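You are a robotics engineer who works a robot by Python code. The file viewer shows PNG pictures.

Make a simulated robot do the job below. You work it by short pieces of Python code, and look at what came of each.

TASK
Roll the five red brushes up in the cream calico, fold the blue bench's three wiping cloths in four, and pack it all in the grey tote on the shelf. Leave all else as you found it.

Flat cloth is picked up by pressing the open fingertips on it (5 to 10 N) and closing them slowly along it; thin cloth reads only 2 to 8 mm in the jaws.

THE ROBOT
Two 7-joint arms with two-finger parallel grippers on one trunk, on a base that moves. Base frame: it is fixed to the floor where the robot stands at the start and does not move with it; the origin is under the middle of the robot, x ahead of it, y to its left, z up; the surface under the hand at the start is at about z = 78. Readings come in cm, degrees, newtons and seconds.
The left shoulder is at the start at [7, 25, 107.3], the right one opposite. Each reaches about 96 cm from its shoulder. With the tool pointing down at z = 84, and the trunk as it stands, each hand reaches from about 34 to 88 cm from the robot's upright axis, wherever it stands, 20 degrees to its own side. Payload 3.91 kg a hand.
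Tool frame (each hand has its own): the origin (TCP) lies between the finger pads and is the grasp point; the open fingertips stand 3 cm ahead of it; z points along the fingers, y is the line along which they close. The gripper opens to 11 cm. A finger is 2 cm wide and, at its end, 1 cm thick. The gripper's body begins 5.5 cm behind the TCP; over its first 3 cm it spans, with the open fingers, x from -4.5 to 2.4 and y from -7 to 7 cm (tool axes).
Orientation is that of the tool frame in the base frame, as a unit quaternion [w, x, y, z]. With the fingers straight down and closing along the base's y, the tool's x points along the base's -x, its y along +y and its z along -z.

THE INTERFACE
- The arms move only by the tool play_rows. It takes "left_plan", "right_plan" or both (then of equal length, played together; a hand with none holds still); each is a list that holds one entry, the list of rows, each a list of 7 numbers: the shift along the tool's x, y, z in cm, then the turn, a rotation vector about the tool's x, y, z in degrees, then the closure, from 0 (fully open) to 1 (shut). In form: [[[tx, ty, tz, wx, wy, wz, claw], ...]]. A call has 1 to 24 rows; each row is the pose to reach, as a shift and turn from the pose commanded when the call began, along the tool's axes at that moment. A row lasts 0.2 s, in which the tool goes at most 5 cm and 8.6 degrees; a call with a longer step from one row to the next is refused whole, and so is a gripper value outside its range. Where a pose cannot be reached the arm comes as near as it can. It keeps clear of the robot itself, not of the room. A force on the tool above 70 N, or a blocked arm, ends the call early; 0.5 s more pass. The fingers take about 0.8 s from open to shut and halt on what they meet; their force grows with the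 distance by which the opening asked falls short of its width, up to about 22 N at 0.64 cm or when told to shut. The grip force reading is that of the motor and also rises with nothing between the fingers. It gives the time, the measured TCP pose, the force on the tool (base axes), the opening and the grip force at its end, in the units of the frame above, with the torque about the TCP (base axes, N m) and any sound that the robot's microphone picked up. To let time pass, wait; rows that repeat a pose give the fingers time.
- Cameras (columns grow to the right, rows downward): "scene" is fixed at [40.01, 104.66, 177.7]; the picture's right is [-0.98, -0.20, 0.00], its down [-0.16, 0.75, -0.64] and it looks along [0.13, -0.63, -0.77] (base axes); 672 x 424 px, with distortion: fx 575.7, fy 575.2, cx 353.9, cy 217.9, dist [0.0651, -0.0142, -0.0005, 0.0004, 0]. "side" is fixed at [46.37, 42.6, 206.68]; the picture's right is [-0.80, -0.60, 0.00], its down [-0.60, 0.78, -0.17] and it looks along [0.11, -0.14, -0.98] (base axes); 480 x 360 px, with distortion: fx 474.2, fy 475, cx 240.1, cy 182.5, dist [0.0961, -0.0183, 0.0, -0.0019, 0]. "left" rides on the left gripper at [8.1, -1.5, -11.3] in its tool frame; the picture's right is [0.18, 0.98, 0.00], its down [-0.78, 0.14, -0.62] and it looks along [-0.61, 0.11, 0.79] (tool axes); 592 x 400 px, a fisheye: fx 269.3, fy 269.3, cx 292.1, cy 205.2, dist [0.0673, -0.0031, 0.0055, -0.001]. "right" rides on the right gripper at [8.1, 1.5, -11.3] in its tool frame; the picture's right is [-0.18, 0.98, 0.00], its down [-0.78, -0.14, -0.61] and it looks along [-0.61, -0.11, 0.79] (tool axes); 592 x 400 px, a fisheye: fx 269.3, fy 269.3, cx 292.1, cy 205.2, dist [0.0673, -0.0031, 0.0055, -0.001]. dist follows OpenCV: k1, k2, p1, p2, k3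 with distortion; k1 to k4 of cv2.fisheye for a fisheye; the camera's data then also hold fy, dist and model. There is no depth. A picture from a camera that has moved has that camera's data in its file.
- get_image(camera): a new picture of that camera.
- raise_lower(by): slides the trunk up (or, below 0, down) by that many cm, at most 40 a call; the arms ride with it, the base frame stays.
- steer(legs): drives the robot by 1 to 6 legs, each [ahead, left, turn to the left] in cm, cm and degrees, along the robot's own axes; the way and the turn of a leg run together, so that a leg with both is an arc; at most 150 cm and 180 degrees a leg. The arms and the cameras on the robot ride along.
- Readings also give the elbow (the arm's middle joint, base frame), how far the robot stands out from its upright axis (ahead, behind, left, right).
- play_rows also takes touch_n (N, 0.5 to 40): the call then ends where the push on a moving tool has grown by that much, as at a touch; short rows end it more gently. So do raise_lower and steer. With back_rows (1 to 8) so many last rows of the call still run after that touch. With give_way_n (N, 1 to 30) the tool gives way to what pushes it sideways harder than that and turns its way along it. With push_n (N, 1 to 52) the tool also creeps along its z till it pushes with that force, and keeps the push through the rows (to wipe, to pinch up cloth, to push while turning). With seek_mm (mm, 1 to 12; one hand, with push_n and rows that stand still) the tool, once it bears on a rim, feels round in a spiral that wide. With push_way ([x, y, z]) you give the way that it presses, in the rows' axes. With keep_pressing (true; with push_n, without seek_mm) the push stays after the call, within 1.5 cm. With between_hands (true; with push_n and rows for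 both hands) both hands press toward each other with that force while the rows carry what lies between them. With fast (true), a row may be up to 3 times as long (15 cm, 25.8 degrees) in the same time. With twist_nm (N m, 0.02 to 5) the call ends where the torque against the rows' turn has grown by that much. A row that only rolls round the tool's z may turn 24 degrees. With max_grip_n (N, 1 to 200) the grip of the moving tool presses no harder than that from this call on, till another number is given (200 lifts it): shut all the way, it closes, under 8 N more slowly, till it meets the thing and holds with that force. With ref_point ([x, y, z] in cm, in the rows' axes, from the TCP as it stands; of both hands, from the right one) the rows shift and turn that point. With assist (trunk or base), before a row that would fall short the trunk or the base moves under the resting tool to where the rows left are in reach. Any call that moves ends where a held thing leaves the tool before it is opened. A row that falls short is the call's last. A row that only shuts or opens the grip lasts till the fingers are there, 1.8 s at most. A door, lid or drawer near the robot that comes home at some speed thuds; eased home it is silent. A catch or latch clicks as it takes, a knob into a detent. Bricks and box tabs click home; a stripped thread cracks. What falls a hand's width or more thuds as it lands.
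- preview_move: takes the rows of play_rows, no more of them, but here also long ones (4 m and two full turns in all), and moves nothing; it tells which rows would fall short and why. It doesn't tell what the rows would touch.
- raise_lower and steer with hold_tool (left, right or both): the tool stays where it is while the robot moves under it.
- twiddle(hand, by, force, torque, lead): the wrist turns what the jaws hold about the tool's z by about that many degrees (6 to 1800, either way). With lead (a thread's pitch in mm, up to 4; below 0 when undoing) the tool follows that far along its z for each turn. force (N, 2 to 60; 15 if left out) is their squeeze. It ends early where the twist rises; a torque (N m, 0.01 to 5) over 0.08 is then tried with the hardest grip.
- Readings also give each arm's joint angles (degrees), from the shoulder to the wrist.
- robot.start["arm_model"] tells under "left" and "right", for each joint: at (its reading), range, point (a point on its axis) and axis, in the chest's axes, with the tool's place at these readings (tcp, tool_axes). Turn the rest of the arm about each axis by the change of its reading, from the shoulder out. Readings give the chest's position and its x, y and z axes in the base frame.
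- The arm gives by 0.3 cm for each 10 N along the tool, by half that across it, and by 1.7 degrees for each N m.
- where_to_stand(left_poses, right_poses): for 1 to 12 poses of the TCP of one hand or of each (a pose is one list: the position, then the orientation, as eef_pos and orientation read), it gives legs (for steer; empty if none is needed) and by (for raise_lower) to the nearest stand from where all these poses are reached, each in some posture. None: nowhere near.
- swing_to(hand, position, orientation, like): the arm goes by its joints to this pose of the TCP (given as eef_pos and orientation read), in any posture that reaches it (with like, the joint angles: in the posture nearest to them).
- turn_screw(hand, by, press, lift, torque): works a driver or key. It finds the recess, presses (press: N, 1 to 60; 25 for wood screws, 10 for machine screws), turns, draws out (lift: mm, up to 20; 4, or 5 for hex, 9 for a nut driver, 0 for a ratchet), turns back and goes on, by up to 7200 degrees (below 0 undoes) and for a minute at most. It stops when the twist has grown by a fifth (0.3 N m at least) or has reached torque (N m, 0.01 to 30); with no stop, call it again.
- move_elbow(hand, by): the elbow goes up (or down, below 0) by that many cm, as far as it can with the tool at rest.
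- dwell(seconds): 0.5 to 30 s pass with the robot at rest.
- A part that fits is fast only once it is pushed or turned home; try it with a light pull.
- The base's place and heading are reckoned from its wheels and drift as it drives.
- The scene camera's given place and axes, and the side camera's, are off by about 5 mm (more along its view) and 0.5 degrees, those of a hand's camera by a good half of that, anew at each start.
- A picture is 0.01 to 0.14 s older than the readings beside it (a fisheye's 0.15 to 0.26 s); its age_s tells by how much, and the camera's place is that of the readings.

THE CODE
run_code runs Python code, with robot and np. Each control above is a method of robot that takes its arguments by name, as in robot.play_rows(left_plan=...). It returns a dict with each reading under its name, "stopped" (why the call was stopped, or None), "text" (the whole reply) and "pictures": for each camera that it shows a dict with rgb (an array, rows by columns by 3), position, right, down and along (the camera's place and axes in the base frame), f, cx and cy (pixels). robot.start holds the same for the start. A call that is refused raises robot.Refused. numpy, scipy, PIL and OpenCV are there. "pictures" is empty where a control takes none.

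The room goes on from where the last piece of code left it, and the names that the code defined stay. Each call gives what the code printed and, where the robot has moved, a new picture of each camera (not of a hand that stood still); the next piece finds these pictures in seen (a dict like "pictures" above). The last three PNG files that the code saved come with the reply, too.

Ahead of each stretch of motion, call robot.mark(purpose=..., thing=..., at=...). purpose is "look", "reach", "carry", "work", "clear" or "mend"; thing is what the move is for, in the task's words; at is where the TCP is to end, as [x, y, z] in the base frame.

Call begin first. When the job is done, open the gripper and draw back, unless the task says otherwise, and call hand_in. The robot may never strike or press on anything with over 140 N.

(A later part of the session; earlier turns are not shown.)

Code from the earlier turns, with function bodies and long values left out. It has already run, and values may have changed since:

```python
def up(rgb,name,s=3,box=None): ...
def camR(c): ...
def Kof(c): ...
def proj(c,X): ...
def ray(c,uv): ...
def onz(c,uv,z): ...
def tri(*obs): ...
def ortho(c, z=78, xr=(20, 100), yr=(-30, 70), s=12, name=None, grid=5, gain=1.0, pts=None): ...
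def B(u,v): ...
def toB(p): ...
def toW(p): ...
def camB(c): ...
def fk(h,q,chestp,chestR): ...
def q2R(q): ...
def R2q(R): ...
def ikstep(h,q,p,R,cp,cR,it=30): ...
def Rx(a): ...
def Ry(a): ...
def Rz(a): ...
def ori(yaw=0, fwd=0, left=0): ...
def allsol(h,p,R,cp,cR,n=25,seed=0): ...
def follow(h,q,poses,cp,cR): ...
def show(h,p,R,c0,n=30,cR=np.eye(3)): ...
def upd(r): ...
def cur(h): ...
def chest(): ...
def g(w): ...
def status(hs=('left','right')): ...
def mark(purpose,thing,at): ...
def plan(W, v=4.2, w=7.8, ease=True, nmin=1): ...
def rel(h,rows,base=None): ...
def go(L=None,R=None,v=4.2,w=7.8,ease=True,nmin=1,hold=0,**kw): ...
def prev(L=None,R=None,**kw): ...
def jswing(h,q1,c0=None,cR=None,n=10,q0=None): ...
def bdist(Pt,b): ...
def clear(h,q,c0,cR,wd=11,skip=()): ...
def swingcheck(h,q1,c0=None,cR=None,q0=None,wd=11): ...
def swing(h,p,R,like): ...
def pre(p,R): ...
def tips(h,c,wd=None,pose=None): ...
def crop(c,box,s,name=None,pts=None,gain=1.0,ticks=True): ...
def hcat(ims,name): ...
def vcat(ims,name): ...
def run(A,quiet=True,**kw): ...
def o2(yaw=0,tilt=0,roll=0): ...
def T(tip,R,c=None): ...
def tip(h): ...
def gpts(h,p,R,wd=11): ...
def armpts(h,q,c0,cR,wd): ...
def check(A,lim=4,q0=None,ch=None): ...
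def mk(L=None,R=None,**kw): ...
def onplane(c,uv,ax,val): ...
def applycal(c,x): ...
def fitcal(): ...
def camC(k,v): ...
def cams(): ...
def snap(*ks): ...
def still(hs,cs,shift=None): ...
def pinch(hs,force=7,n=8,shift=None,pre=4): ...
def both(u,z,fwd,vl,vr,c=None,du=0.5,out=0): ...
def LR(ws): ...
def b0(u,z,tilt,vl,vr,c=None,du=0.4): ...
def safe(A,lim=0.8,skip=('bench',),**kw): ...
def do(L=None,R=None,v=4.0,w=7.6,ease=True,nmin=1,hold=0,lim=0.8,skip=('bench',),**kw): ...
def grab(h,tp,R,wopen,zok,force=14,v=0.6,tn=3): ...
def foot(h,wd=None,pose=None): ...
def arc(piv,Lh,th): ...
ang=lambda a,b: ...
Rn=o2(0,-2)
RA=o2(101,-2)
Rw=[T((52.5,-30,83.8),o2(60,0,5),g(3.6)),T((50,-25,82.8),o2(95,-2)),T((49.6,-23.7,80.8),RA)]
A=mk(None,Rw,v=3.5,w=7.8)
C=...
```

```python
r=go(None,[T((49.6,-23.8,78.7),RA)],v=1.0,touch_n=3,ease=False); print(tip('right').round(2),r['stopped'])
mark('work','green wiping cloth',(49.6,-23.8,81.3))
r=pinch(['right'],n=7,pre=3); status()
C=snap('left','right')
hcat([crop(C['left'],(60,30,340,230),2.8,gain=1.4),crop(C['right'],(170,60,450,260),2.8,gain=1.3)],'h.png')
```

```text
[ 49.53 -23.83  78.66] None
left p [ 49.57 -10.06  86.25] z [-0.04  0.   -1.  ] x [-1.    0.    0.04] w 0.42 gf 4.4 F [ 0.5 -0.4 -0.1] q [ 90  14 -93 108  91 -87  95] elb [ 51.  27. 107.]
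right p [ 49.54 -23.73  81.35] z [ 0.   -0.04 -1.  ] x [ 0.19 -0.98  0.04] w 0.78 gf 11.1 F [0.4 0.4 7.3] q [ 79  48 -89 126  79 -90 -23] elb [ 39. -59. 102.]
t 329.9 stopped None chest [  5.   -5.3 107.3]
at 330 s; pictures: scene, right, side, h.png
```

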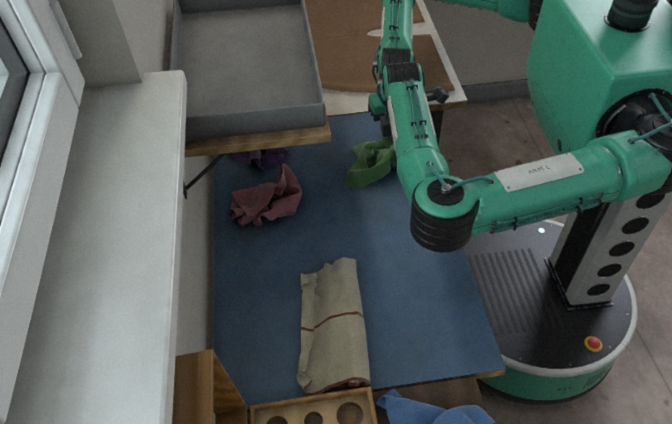

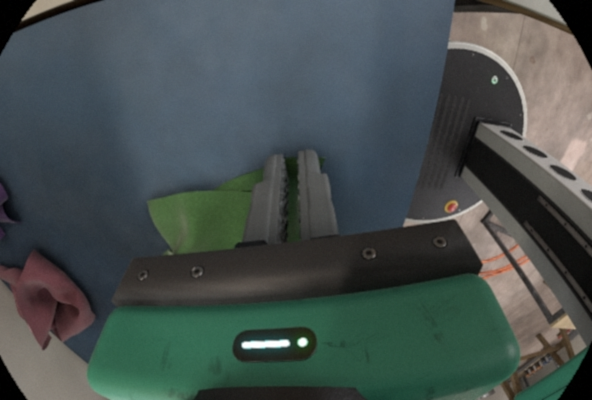

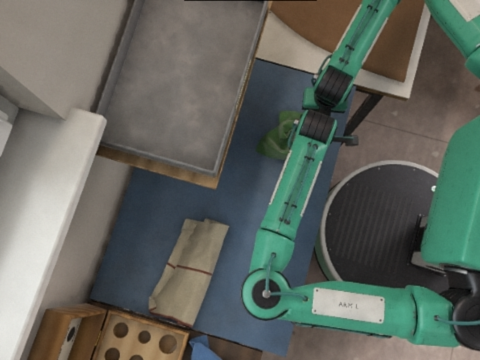

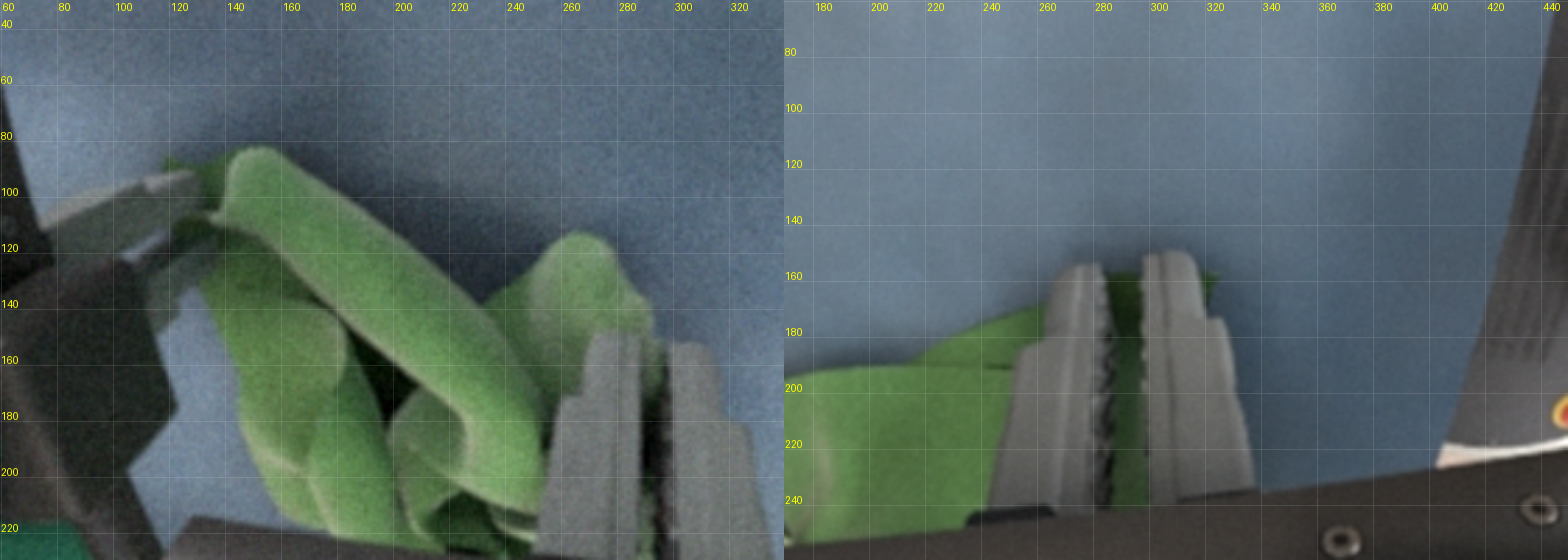

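```python
mark('work','spread the green wiping cloth',(50,-15,90))
r=do([T((49.5,-9,85),Rn),T((49.5,-6,88),Rn)],[T((49.6,-23.6,82),RA),T((49.8,-24,88),RA)],v=2.0)
status()
C=snap()
hcat([crop(C['left'],(40,30,380,250),2.3,gain=1.4),crop(C['right'],(130,40,470,260),2.3,gain=1.3)],'h.png')
crop(C['scene'],(310,90,450,220),6,'sc.png',gain=1.6);
```

```text
OK rows 6 arm-arm 2.7 {} [] [] {'left': [93, 20, -90, 112, 96, -90, 93], 'right': [88, 47, -83, 126, 91, -97, -23]}
left p [49.63 -5.98 90.96] z [-0.03 -0.   -1.  ] x [-1.   -0.    0.03] w 0.44 gf 5.1 F [ 0.  -1.4  0.1] q [ 93  20 -89 113  95 -90  94] elb [ 50.  31. 110.]
right p [ 49.79 -23.85  90.79] z [ 0.   -0.03 -1.  ] x [ 0.19 -0.98  0.03] w 0.21 gf 21.7 F [ 0.2  1.  -0.2] q [ 87  48 -82 126  91 -98 -23] elb [ 40. -59. 106.]
t 331.4 stopped None chest [  5.1  -5.3 107.3]
at 332 s; pictures: scene, right, left, side, h.png, sc.png
```

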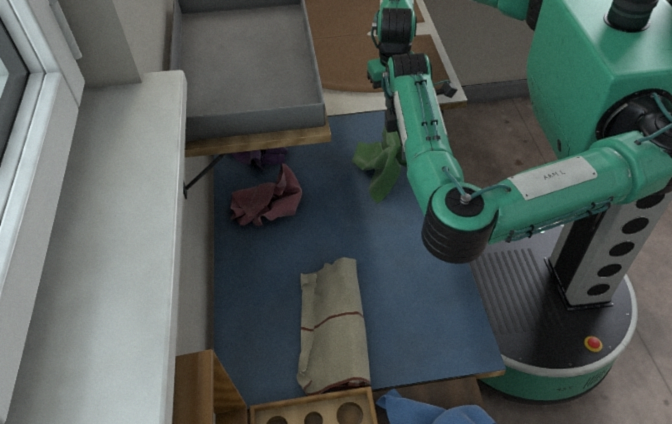

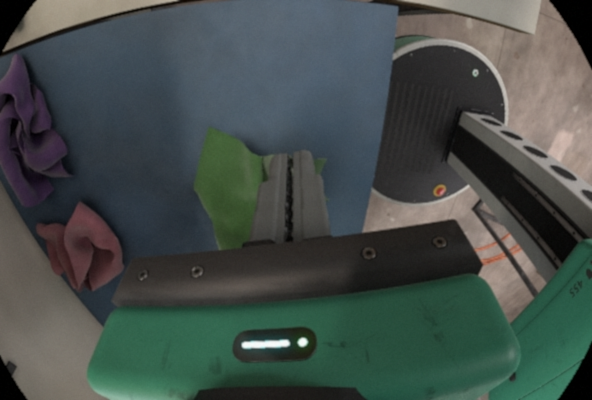

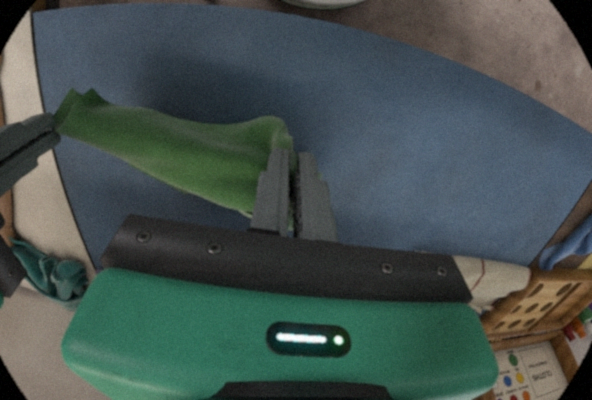

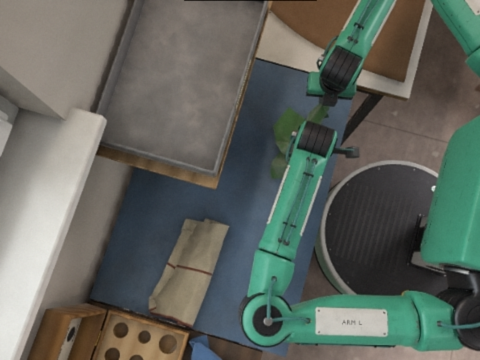

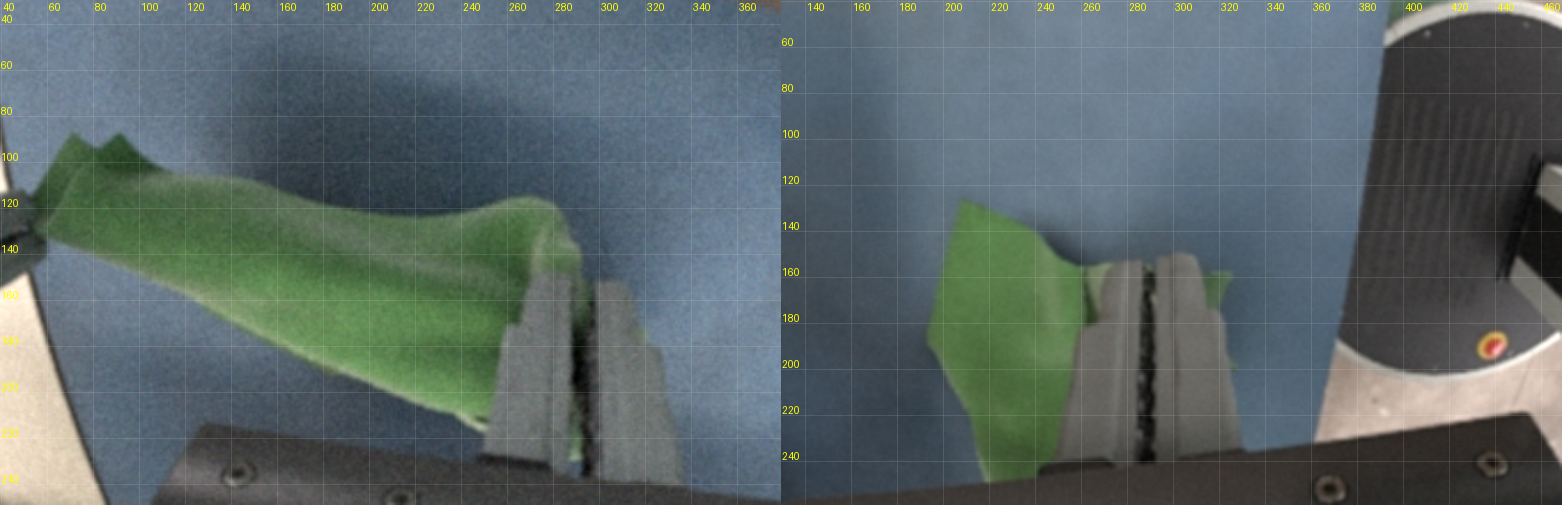

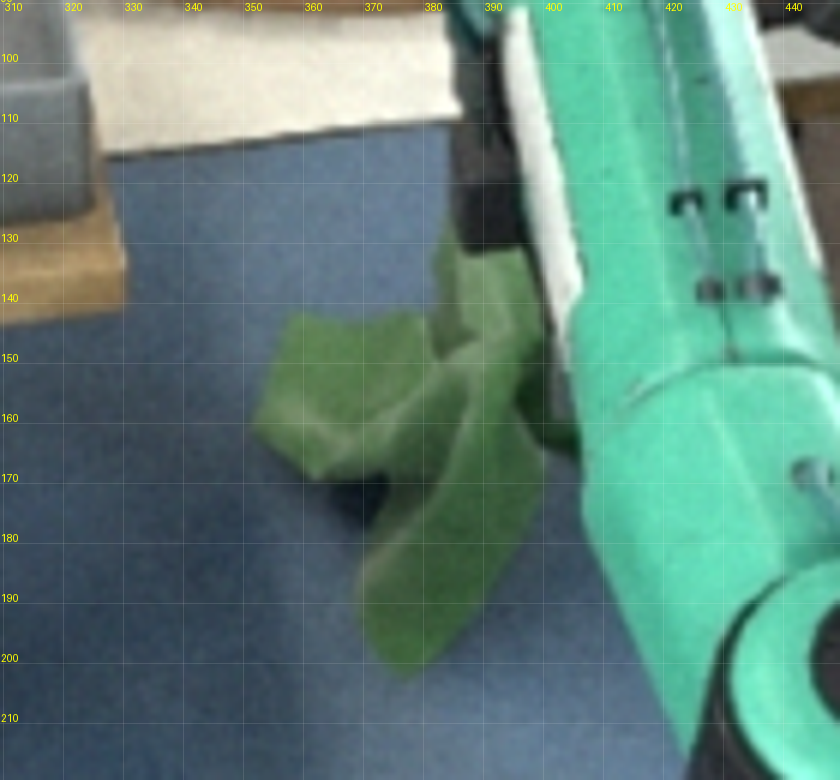

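```python
mark('mend','green wiping cloth',(52,-18,114))
r=go([(None,None,g(3.5))],None,ease=False)
Lw=[T((49.5,-2,89.5),o2(-10,3),g(4)),T((50,6,93),o2(-50,25)),T((51,6,98),o2(-88,55))]
Rw=[T((50,-23.6,91),RA),T((51,-21,103),o2(95,0)),T((52,-18,113),o2(90,0))]
r=do(Lw,Rw,v=3.2)
status()
C=snap()
hcat([crop(C['left'],(100,0,480,260),2.1,gain=1.4),crop(C['right'],(130,40,470,260),2.3,gain=1.3)],'h.png')
crop(C['scene'],(310,20,470,220),5,'sc.png',gain=1.6);
```

```text
OK rows 15 arm-arm 7.6 {} [] [] {'left': [76, 64, -69, 125, 119, -53, -35], 'right': [112, 33, -74, 104, 117, -111, -12]}
left p [50.82  8.48 99.6 ] z [ 0.03 -0.82 -0.57] x [-0.02  0.57 -0.82] w 4.03 gf 0.1 F [ 0.3 -0.  -0.2] q [ 77  64 -70 126 119 -52 -34] elb [ 31.  55. 104.]
right p [ 51.98 -18.06 115.96] z [ 0. -0. -1.] x [ 0. -1.  0.] w 0.21 gf 21.6 F [ 0.   0.  -0.3] q [ 122   36  -86  105  121 -104  -16] elb [ 40. -52. 125.]
t 336.8 stopped None chest [  5.1  -5.2 107.4]
at 338 s; pictures: scene, right, left, side, h.png, sc.png
```

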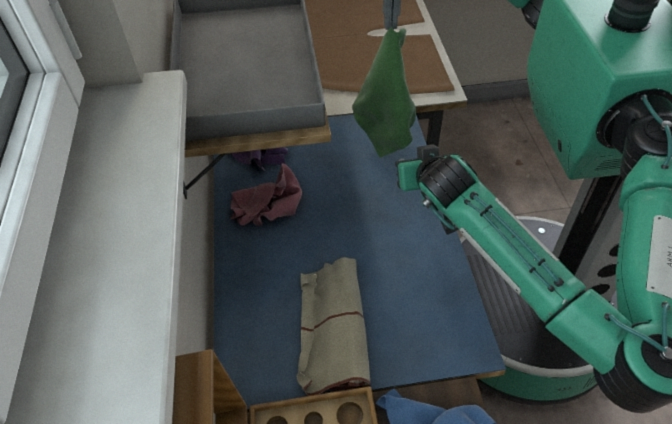

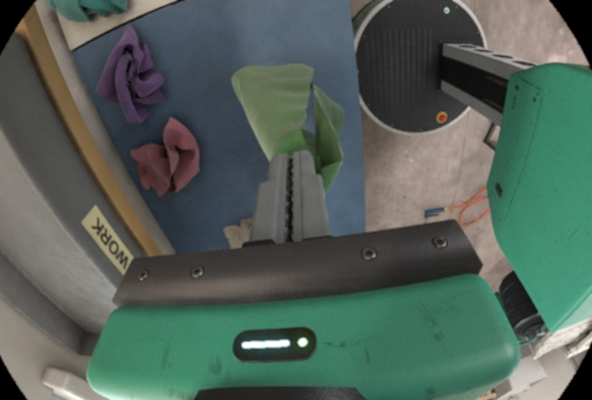

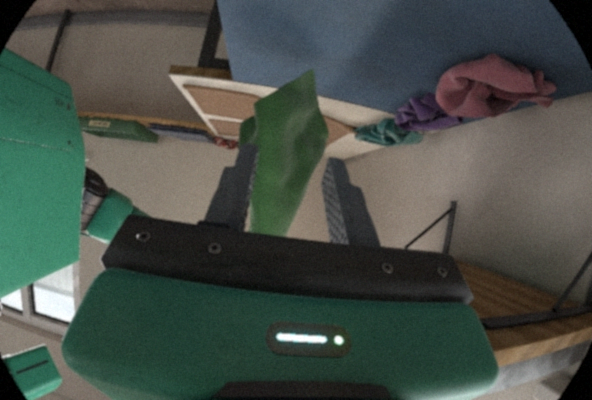

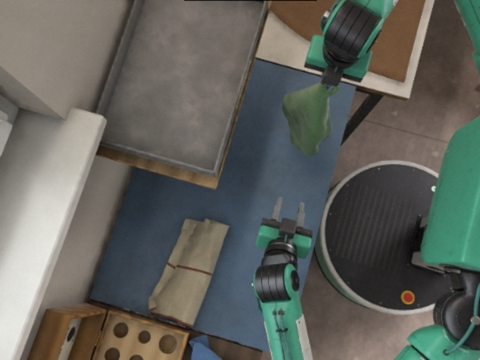

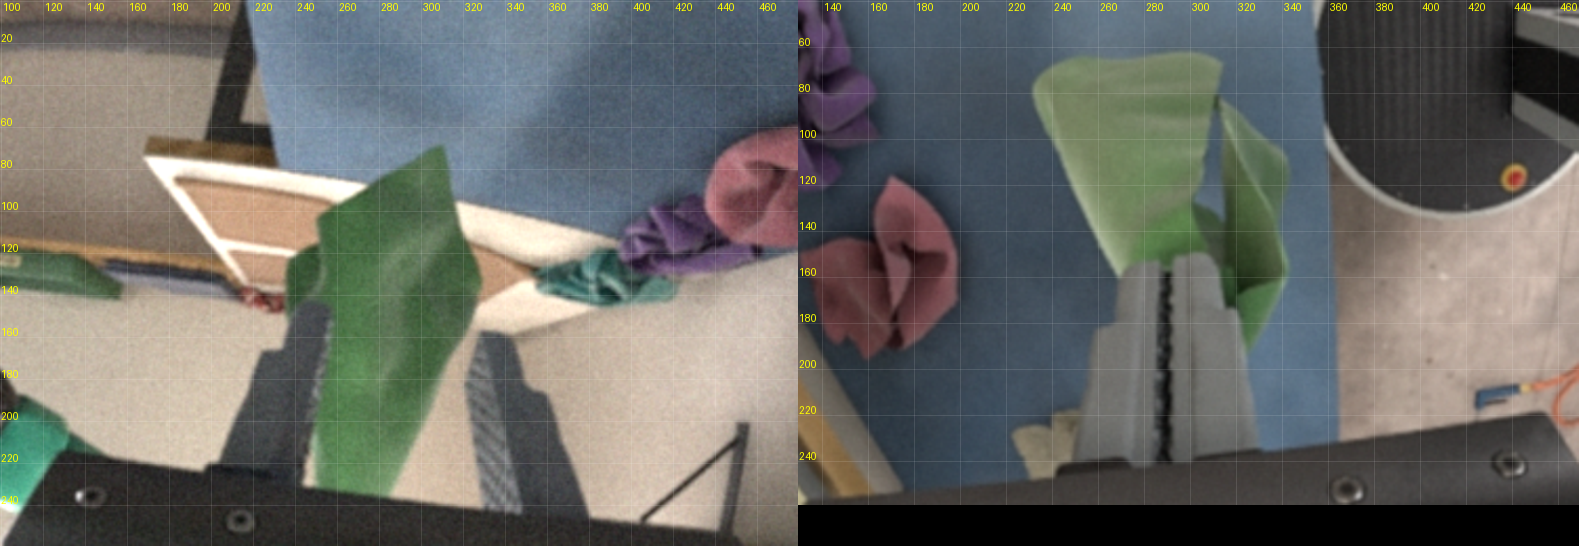

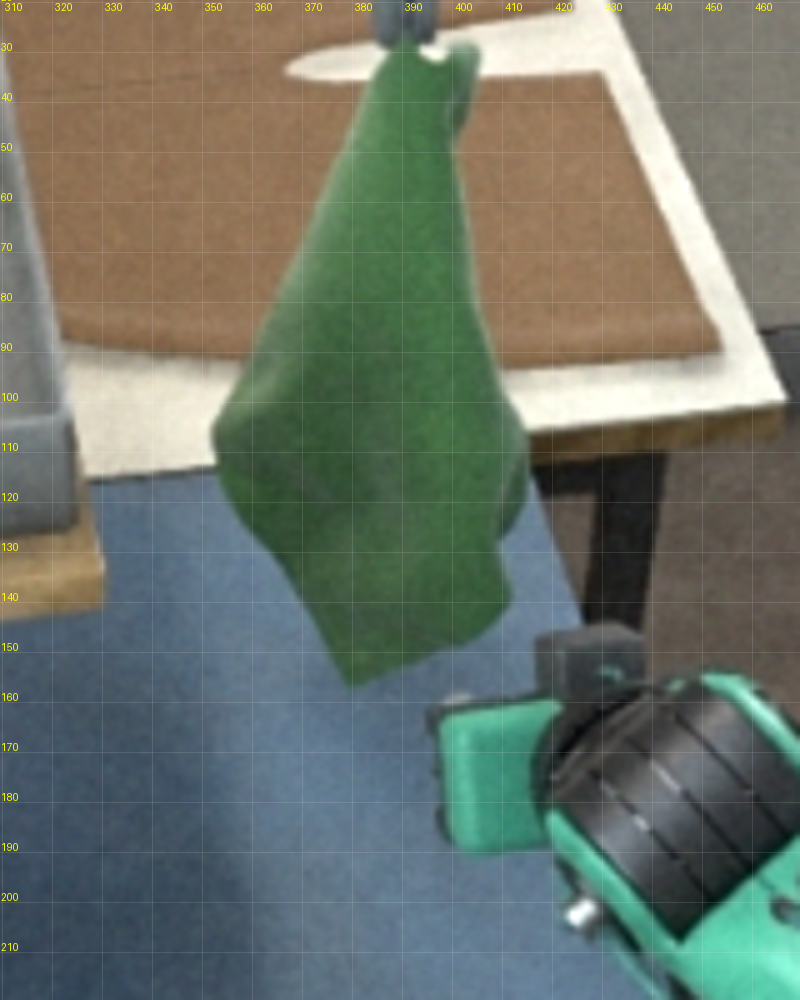

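```python
print('C',tri((C['scene'],(380,157)),(C['left'],(307,69))))
print('+u bulge',tri((C['scene'],(352,106)),(C['left'],(325,135))), tri((C['scene'],(352,106)),(C['right'],(232,78))))
hcat([crop(C['side'],(270,70,350,165),9,gain=1.8),crop(C['right'],(220,50,350,200),5.7,gain=1.3)],'h.png');
```

```text
C (array([ 53.72, -13.72,  81.51]), [0.37, 0.37])
+u bulge (array([ 59.43, -24.22,  88.6 ]), [0.28, 0.28]) (array([ 59.57, -20.71,  91.63]), [0.1, 0.1])
at 338 s; pictures: h.png
```

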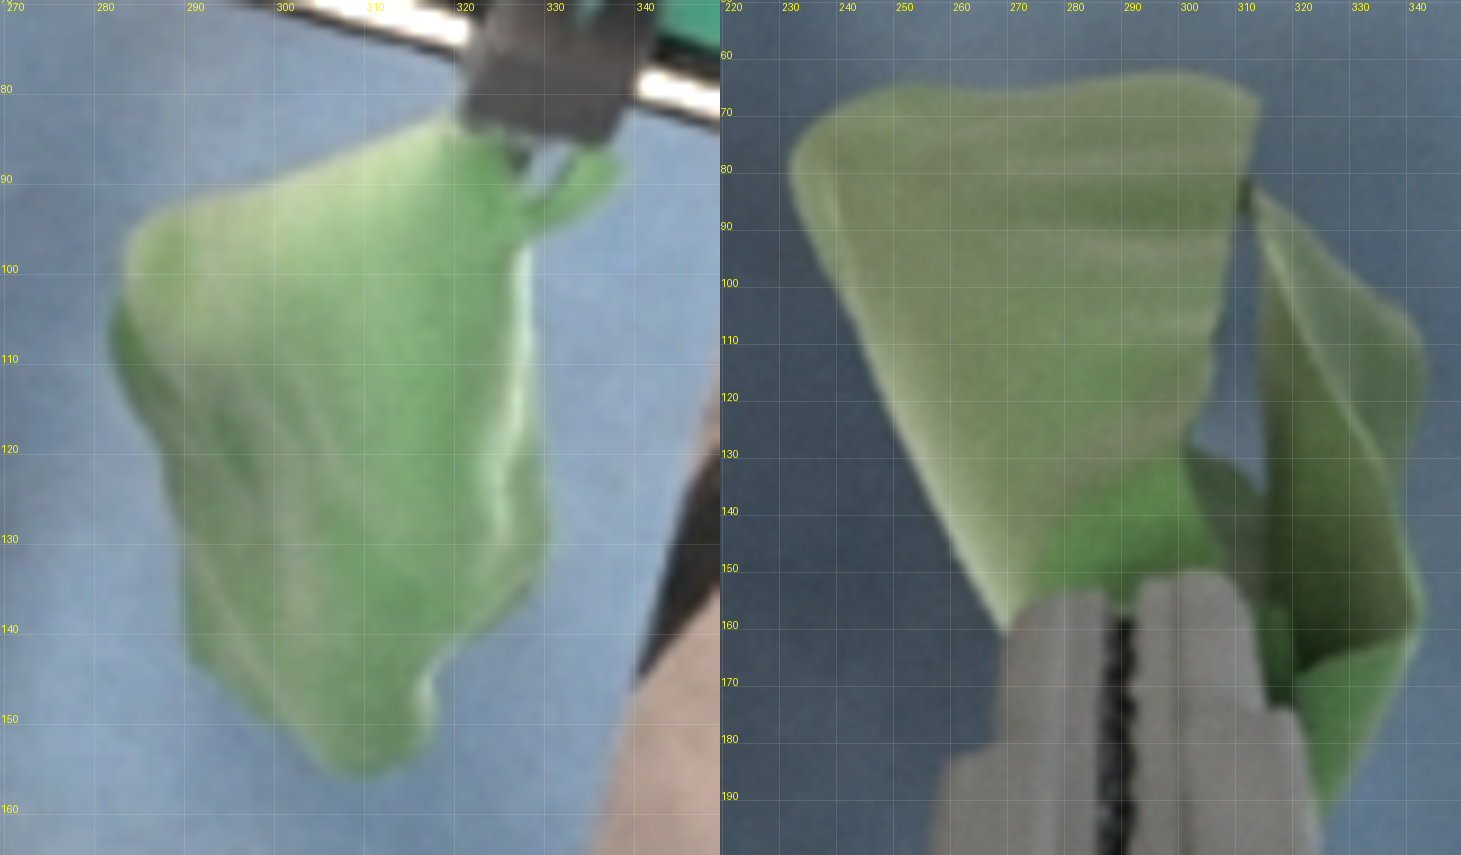

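```python
def ondist(c,uv,p0,d):
    o=np.array(c['position']); q=onz(c,uv,0.0); e=(q-o)/np.linalg.norm(q-o)
    b=e@(o-p0); cc=(o-p0)@(o-p0)-d*d; t=-b+np.sqrt(b*b-cc); return o+t*e
tp=tip('right'); print(tp)
for nm,uv in {'D':(313,66),'Dedge':(305,115),'Dbot':(255,65),'B':(312,82),'Bbulge':(342,110)}.items():
    print(nm,[ondist(C['right'],uv,tp,d).round(1) for d in (20,22,24,26)])
```

```text
[ 51.99 -18.06 112.96]
D [array([ 49. , -20.5,  93.3]), array([ 49. , -20.1,  91.3]), array([ 48.9, -19.8,  89.2]), array([ 48.8, -19.5,  87.2])]
Dedge [array([ 51. , -14.4,  93.3]), array([ 51. , -13.7,  91.4]), array([ 51. , -13.1,  89.5]), array([ 51.1, -12.4,  87.6])]
Dbot [array([ 55.8, -21.9,  93.7]), array([ 56.1, -21.7,  91.7]), array([ 56.5, -21.4,  89.6]), array([ 56.8, -21.2,  87.6])]
B [array([ 49.5, -18.5,  93.1]), array([ 49.4, -18. ,  91.1]), array([ 49.3, -17.6,  89.1]), array([ 49.3, -17.1,  87.1])]
Bbulge [array([ 46.2, -14.6,  94.1]), array([ 46. , -13.9,  92.2]), array([ 45.8, -13.3,  90.3]), array([ 45.5, -12.6,  88.4])]
at 338 s; pictures: none, as the robot has not moved
```

```python
Dp=np.array([53,-21,117.])+Rz(-65)@np.array([-3,-2,-21.8]); print(Dp)
RD=o2(-78,78)
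pre=Dp-9*RD[:,2]; print(pre)
Lw=[T(pre,RD,g(3.0))]
Rw=[T((53,-21,117),o2(25,0))]
A=mk(Lw,Rw,v=2,w=6.5)
if safe(A):
    mark('reach','green wiping cloth',pre-3*RD[:,2])
    r=run(A); status()
    r=upd(robot.dwell(seconds=0.5))
    C=snap()
    hcat([crop(C['left'],(160,20,440,250),2.8,gain=1.5),crop(C['right'],(200,30,400,230),3.2,gain=1.3)],'h.png')
    hcat([crop(C['scene'],(330,0,450,170),5,gain=1.8),crop(C['side'],(260,50,360,170),7,gain=1.8)],'sc.png')
```

```text
[ 49.92 -19.13  95.2 ]
[ 48.09 -10.52  97.07]
OK rows 12 arm-arm 21.4 {} [] [] {'left': [65, 46, -74, 135, 58, -24, 18], 'right': [132, 36, -96, 99, 127, -103, 40]}
left p [47.49 -7.69 97.75] z [ 0.2  -0.96 -0.21] x [-0.04  0.21 -0.98] w 3.15 gf 0.1 F [0.1 0.1 0.1] q [ 64  45 -73 135  58 -24  18] elb [39. 47. 95.]
right p [ 52.93 -21.04 120.01] z [-0.  0. -1.] x [-0.91 -0.42  0.  ] w 0.21 gf 21.8 F [ 0.1 -0.   0.2] q [ 132   37  -96  100  127 -103   41] elb [ 36. -53. 130.]
t 341.5 stopped None chest [  5.   -5.2 107.5]
at 342 s; pictures: scene, right, left, side, h.png, sc.png
```

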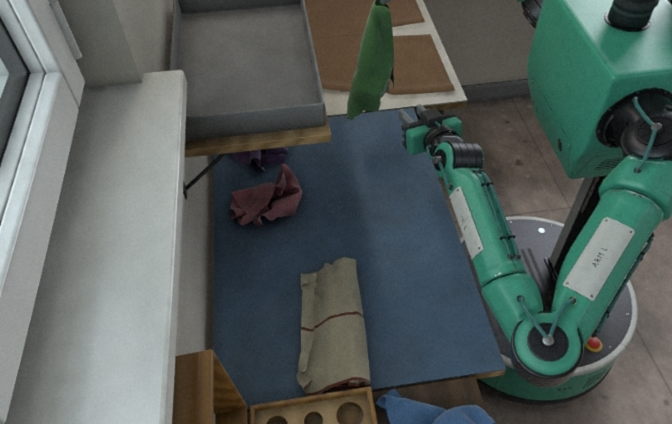

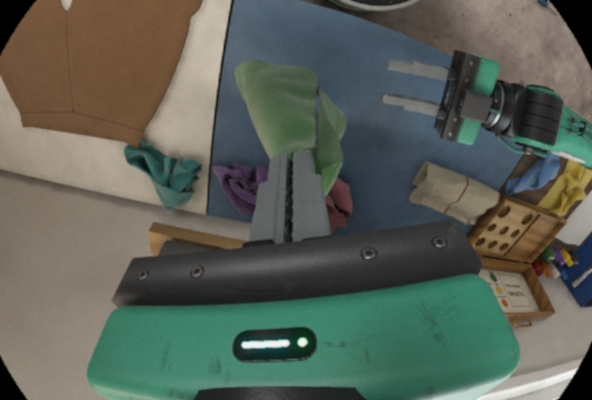

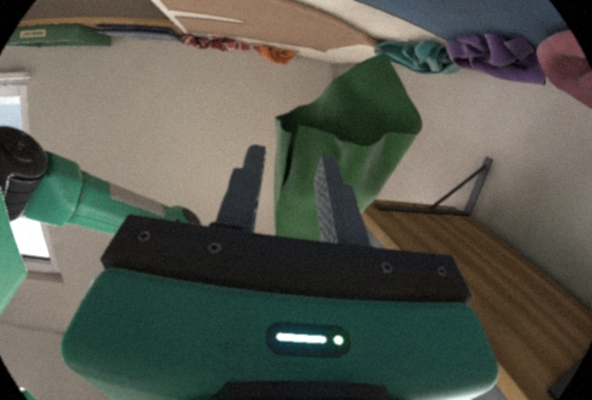

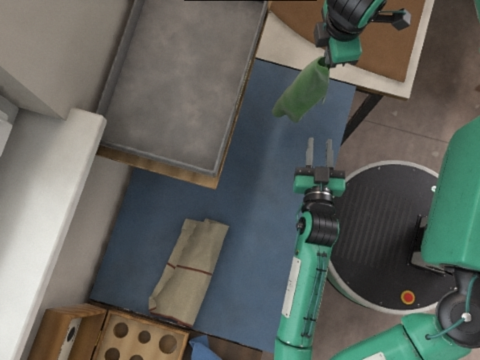

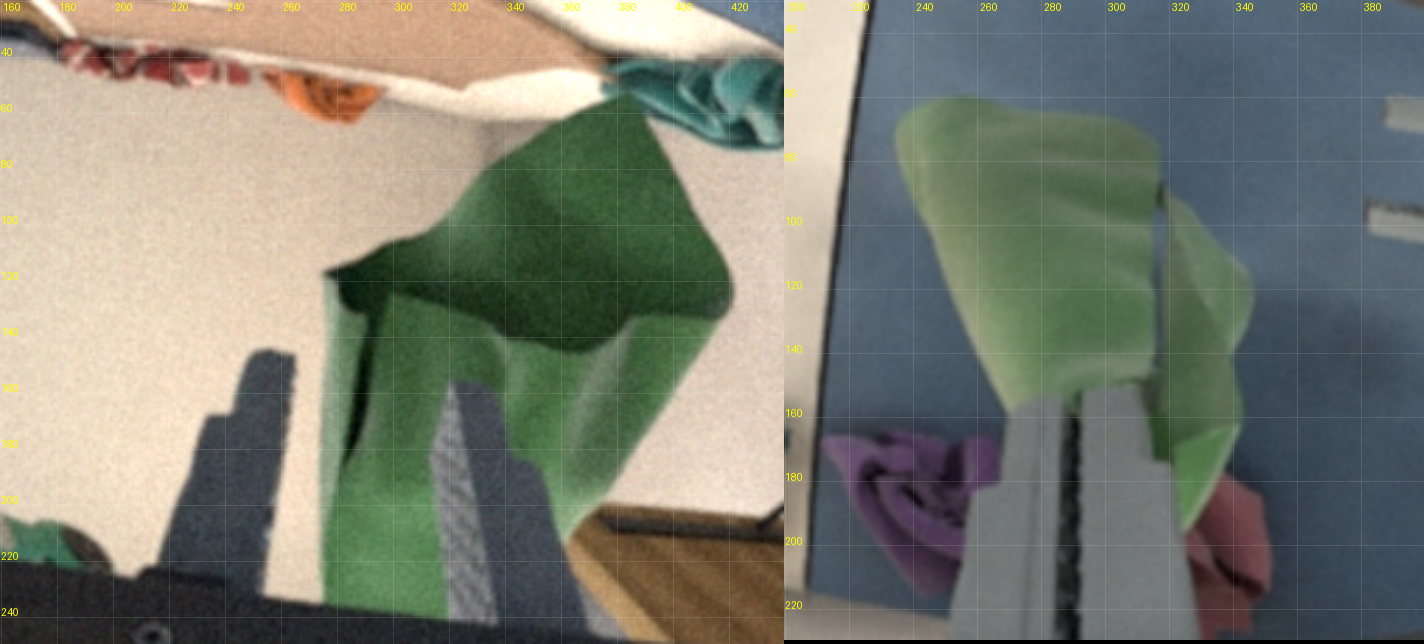

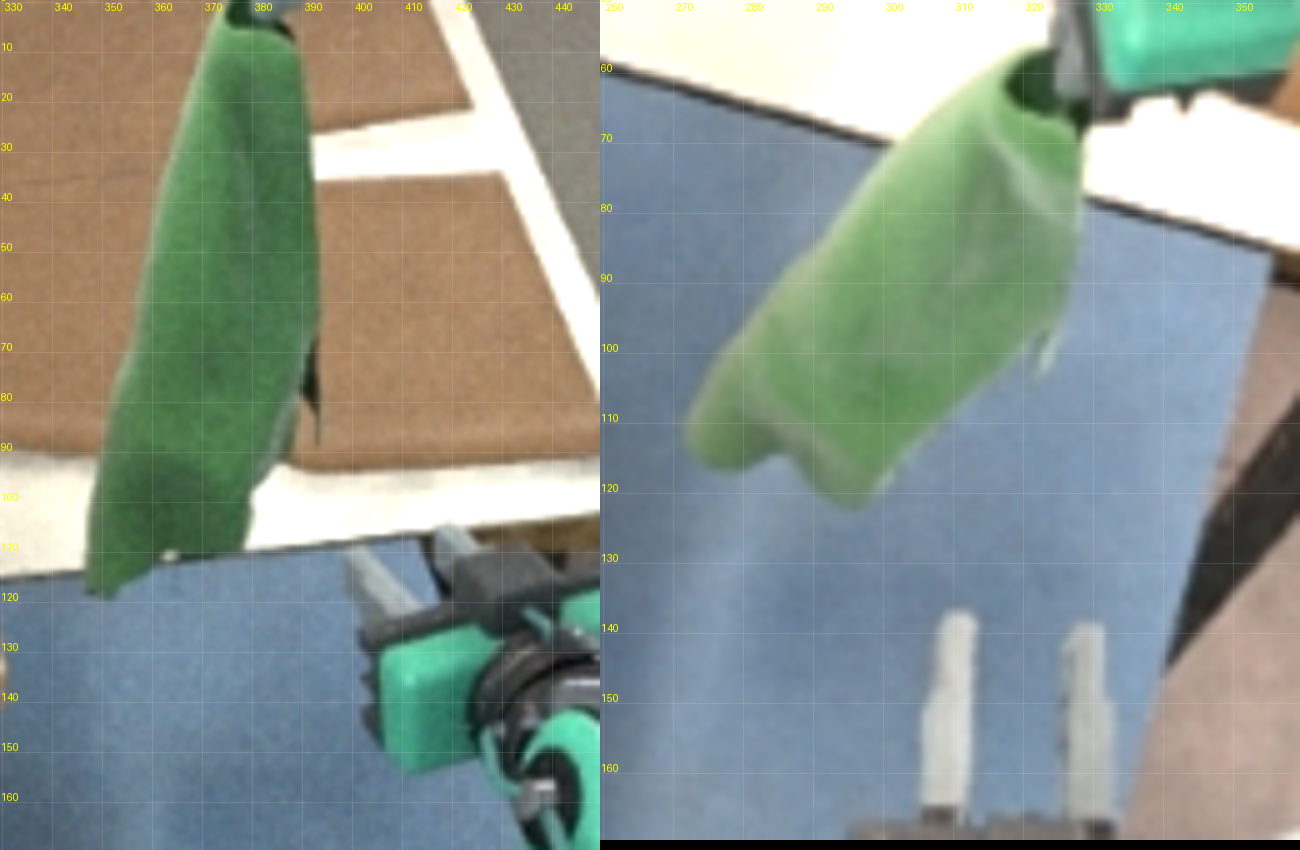

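```python
C=snap()
hcat([crop(C['left'],(250,90,350,200),7,gain=1.8),crop(C['right'],(280,50,360,160),7,gain=1.5)],'h.png')
print('D',tri((C['left'],(275,117)),(C['right'],(317,75))), tri((C['left'],(275,117)),(C['side'],(322,103))),tri((C['left'],(275,117)),(C['scene'],(393,88))))
print('B',tri((C['left'],(298,124)),(C['right'],(318,87))))
print('Dfold',tri((C['left'],(283,129)),(C['right'],(298,66))))
print(tip('left'))
```

```text
D (array([ 49.4 , -18.56,  95.57]), [1.25, 1.25]) (array([ 49.48, -20.2 ,  95.4 ]), [0.99, 0.99]) (array([ 49.4 , -21.51,  95.41]), [0.7, 0.7])
B (array([ 51.13, -18.05,  95.83]), [0.98, 0.98])
Dfold (array([ 49.8 , -21.02,  96.73]), [0.18, 0.18])
[ 48.11 -10.55  97.13]
at 342 s; pictures: h.png
```

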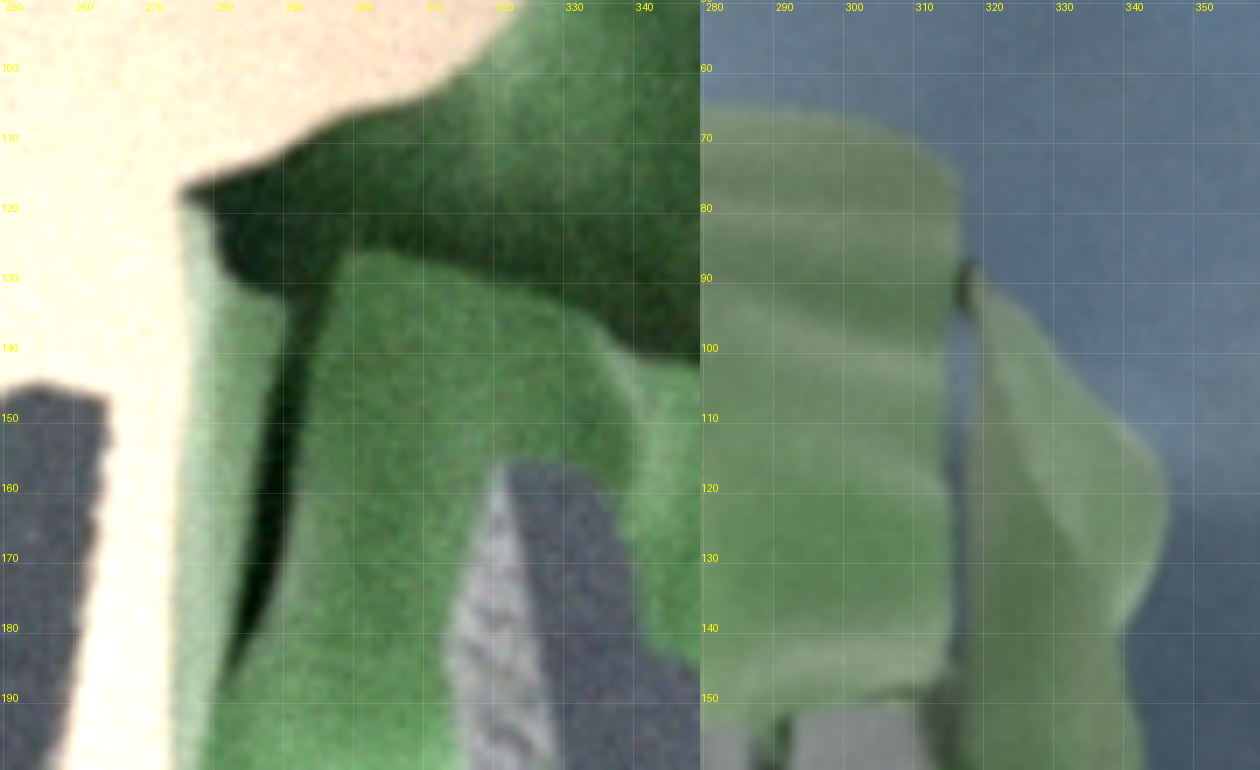

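```python
Dp=tri((C['left'],(290,133)),(C['right'],(317,75))); print('D',Dp)
print('B',tri((C['left'],(298,125)),(C['right'],(318,87))))
print('D2',tri((C['left'],(281,129)),(C['right'],(298,66))))
print('D3',tri((C['left'],(274,117)),(C['right'],(255,60))),tri((C['left'],(274,117)),(C['right'],(240,63))))
print('B2',tri((C['left'],(334,135)),(C['right'],(346,118))))
```

```text
D (array([ 50.09, -18.52,  96.62]), [0.39, 0.39])
B (array([ 51.13, -18.06,  95.92]), [0.96, 0.96])
D2 (array([ 49.71, -21.05,  96.78]), [0.27, 0.27])
D3 (array([ 50.09, -26.37,  96.44]), [0.44, 0.44]) (array([ 50.62, -28.12,  96.7 ]), [0.62, 0.62])
B2 (array([ 53.48, -13.74,  96.08]), [1.73, 1.73])
at 342 s; pictures: none, as the robot has not moved
```

```python
RD=o2(-88,80)
mark('reach','green wiping cloth',(49.4,-18,98))
r=do([T((49.2,-16.3,97.8),RD,g(2.6))],None,v=2,w=5)
status(['left'])
C=snap()
hcat([crop(C['left'],(220,80,380,220),5,gain=1.8),crop(C['right'],(270,30,400,170),5,gain=1.5)],'h.png');
```

```text
OK rows 4 arm-arm 18.8 {} [] [] {'left': [78, 37, -87, 124, 87, -12, -8]}
left p [ 49.04 -13.26  98.26] z [ 0.04 -0.98 -0.17] x [-0.    0.17 -0.99] w 2.54 gf 0.2 F [ 0.1  0.6 -0.4] q [ 78  37 -86 125  83 -12  -4] elb [ 44.  42. 100.]
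t 344.4 stopped None chest [  5.1  -5.3 107.5]
at 344 s; pictures: scene, left, side, h.png
```

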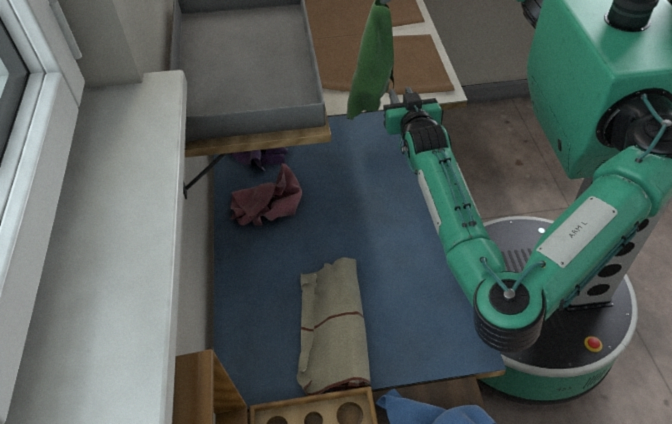

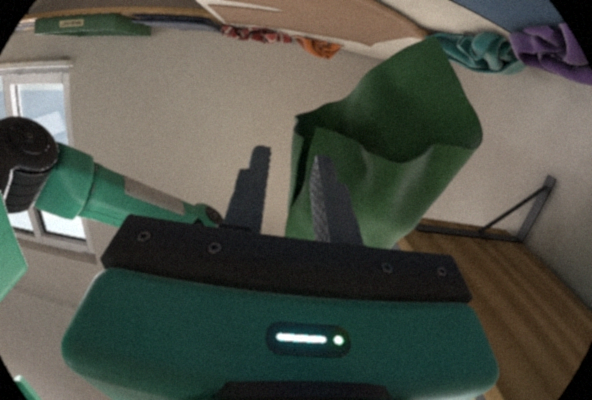

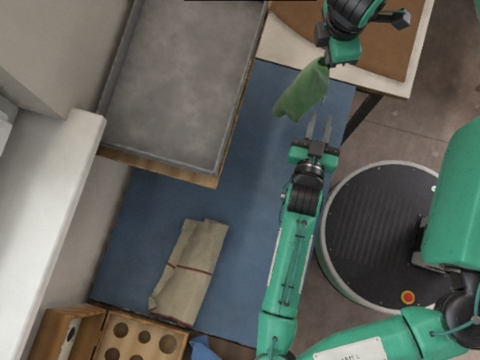

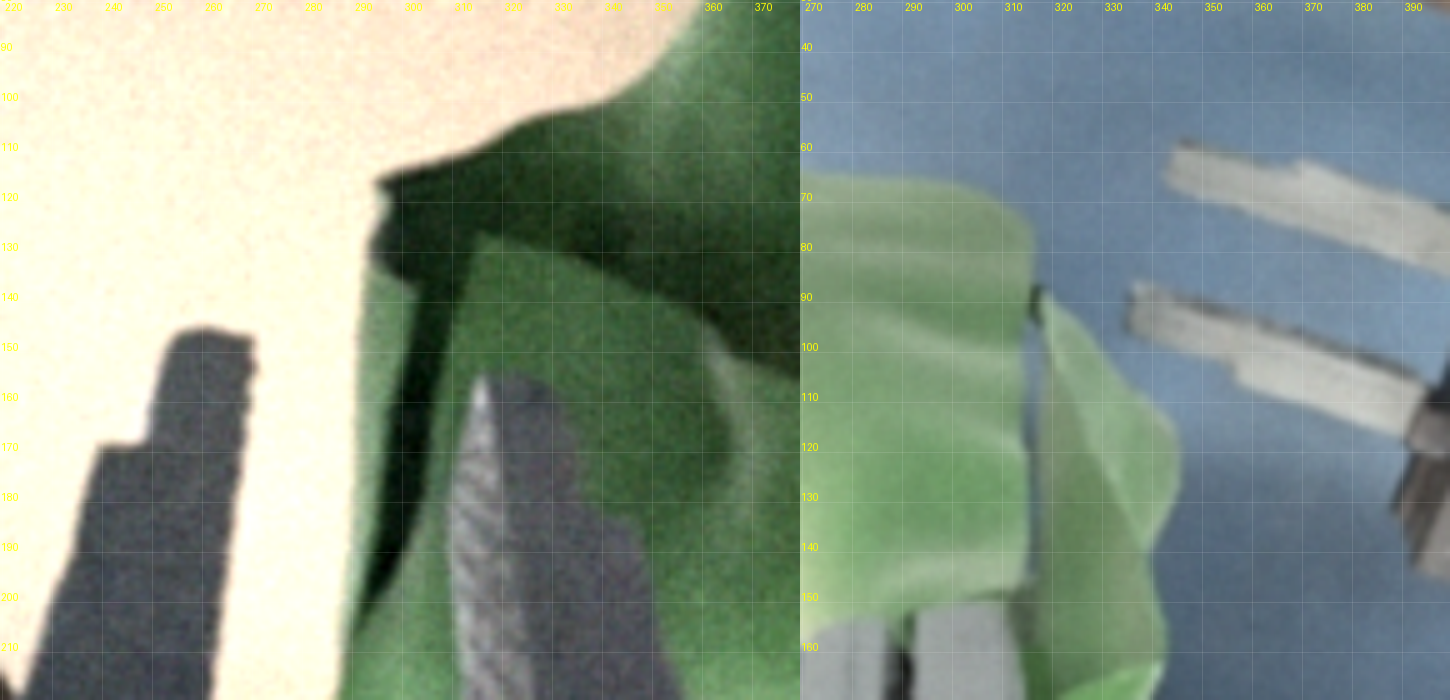

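```python
print(tri((C['left'],(303,138)),(C['right'],(316.5,76))),tri((C['left'],(315,126)),(C['right'],(317.5,87))))
print(tri((C['left'],(270,148)),(C['right'],(344,66))),tri((C['left'],(316,155)),(C['right'],(337,86))), foot('left').round(1))
r=do([T((49.55,-18.0,97.8),RD),T((49.6,-21.0,97.7),RD)],None,v=1.5,w=5)
status(['left'])
C=snap()
hcat([crop(C['left'],(220,80,380,220),5,gain=1.8),crop(C['right'],(250,30,380,170),5,gain=1.5)],'h.png');
```

```text
(array([ 50.18, -18.52,  96.52]), [0.44, 0.44]) (array([ 51.21, -18.  ,  95.62]), [0.93, 0.93])
(array([ 47.98, -15.56,  96.64]), [0.43, 0.43]) (array([ 50.68, -15.72,  96.76]), [0.42, 0.42]) [[ 47.9 -16.4  98.7]
 [ 47.9 -16.1  96.8]
 [ 46.9 -16.5  98.7]
 [ 46.9 -16.1  96.8]
 [ 50.4 -16.3  98.7]
 [ 50.4 -16.   96.8]
 [ 51.4 -16.3  98.7]
 [ 51.4 -16.   96.8]]
OK rows 5 arm-arm 16.0 {} [] [] {'left': [75, 30, -84, 120, 73, -15, 5]}
left p [ 49.47 -18.13  98.25] z [ 0.04 -0.98 -0.18] x [-0.01  0.18 -0.98] w 2.54 gf 0.0 F [ 0.6  0.2 -0.1] q [ 74  29 -83 120  71 -17   7] elb [46. 37. 98.]
t 346.4 stopped None chest [  5.1  -5.3 107.5]
at 347 s; pictures: scene, left, side, h.png
```

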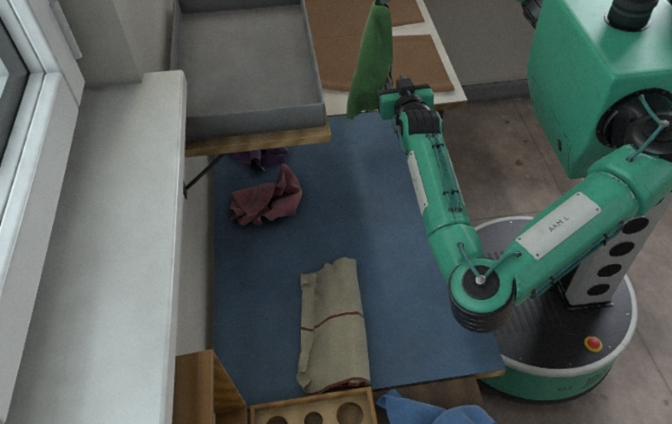

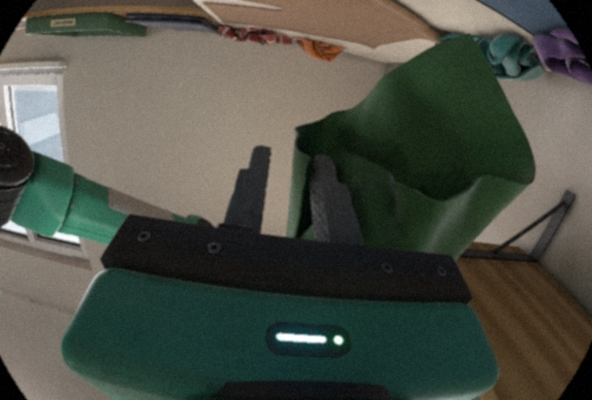

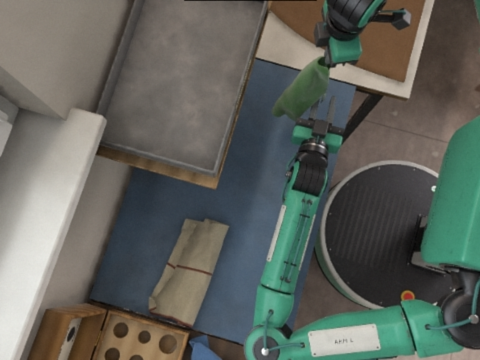

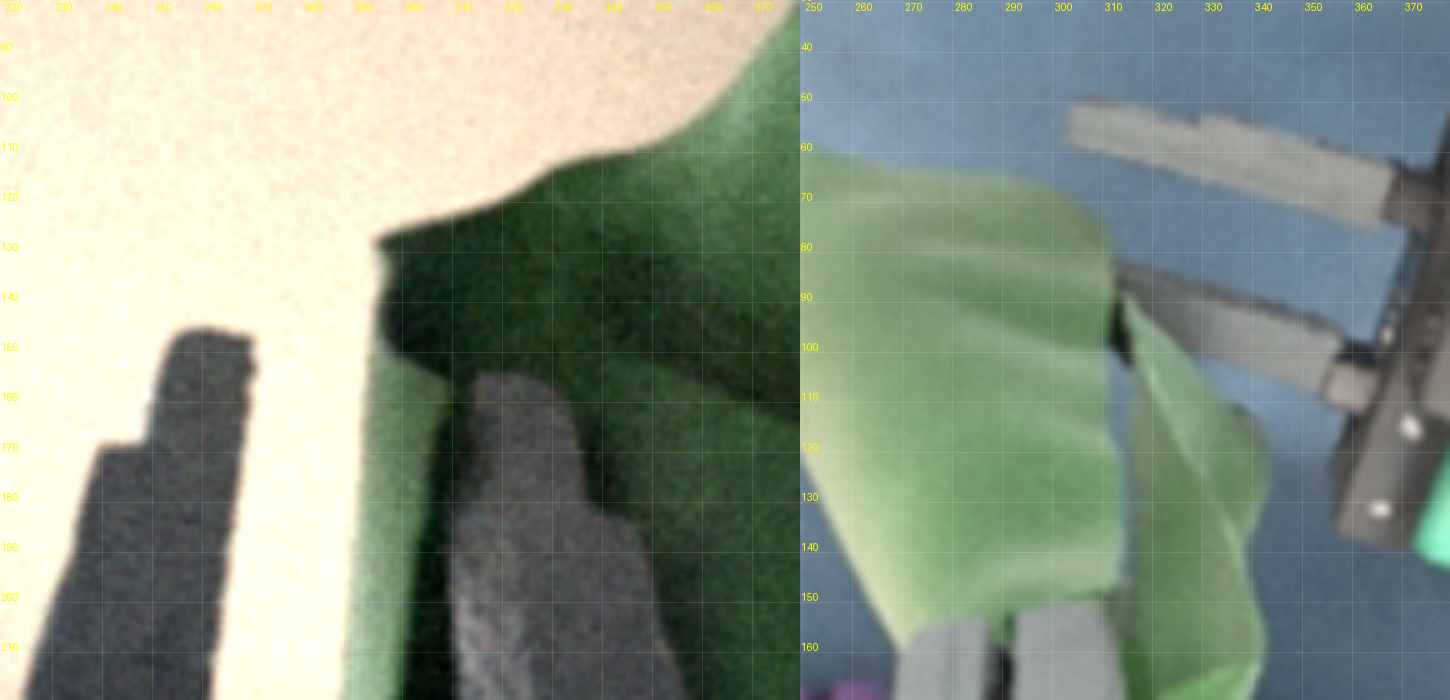

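```python
r=go([T((49.7,-21.8,97.5),RD)],None,v=1.0,ease=False)
r=go([T((50.0,-21.8,97.5),RD,1.0)],None,ease=False,nmin=3,hold=2)
status()
C=snap()
hcat([crop(C['left'],(220,80,380,220),5,gain=1.8),crop(C['right'],(250,30,380,170),5,gain=1.5)],'h.png');
```

```text
left p [ 49.88 -18.92  98.09] z [ 0.03 -0.98 -0.18] x [-0.01  0.18 -0.98] w 0.21 gf 10.0 F [ 0.5  0.3 -0.2] q [ 74  28 -83 119  71 -17   7] elb [47. 37. 98.]
right p [ 52.93 -21.09 120.01] z [-0.  0. -1.] x [-0.91 -0.42  0.  ] w 0.21 gf 22.0 F [-0.  -0.4  0.2] q [ 132   37  -96  100  127 -103   41] elb [ 36. -53. 130.]
t 348.7 stopped None chest [  5.1  -5.3 107.5]
at 349 s; pictures: scene, left, side, h.png
```

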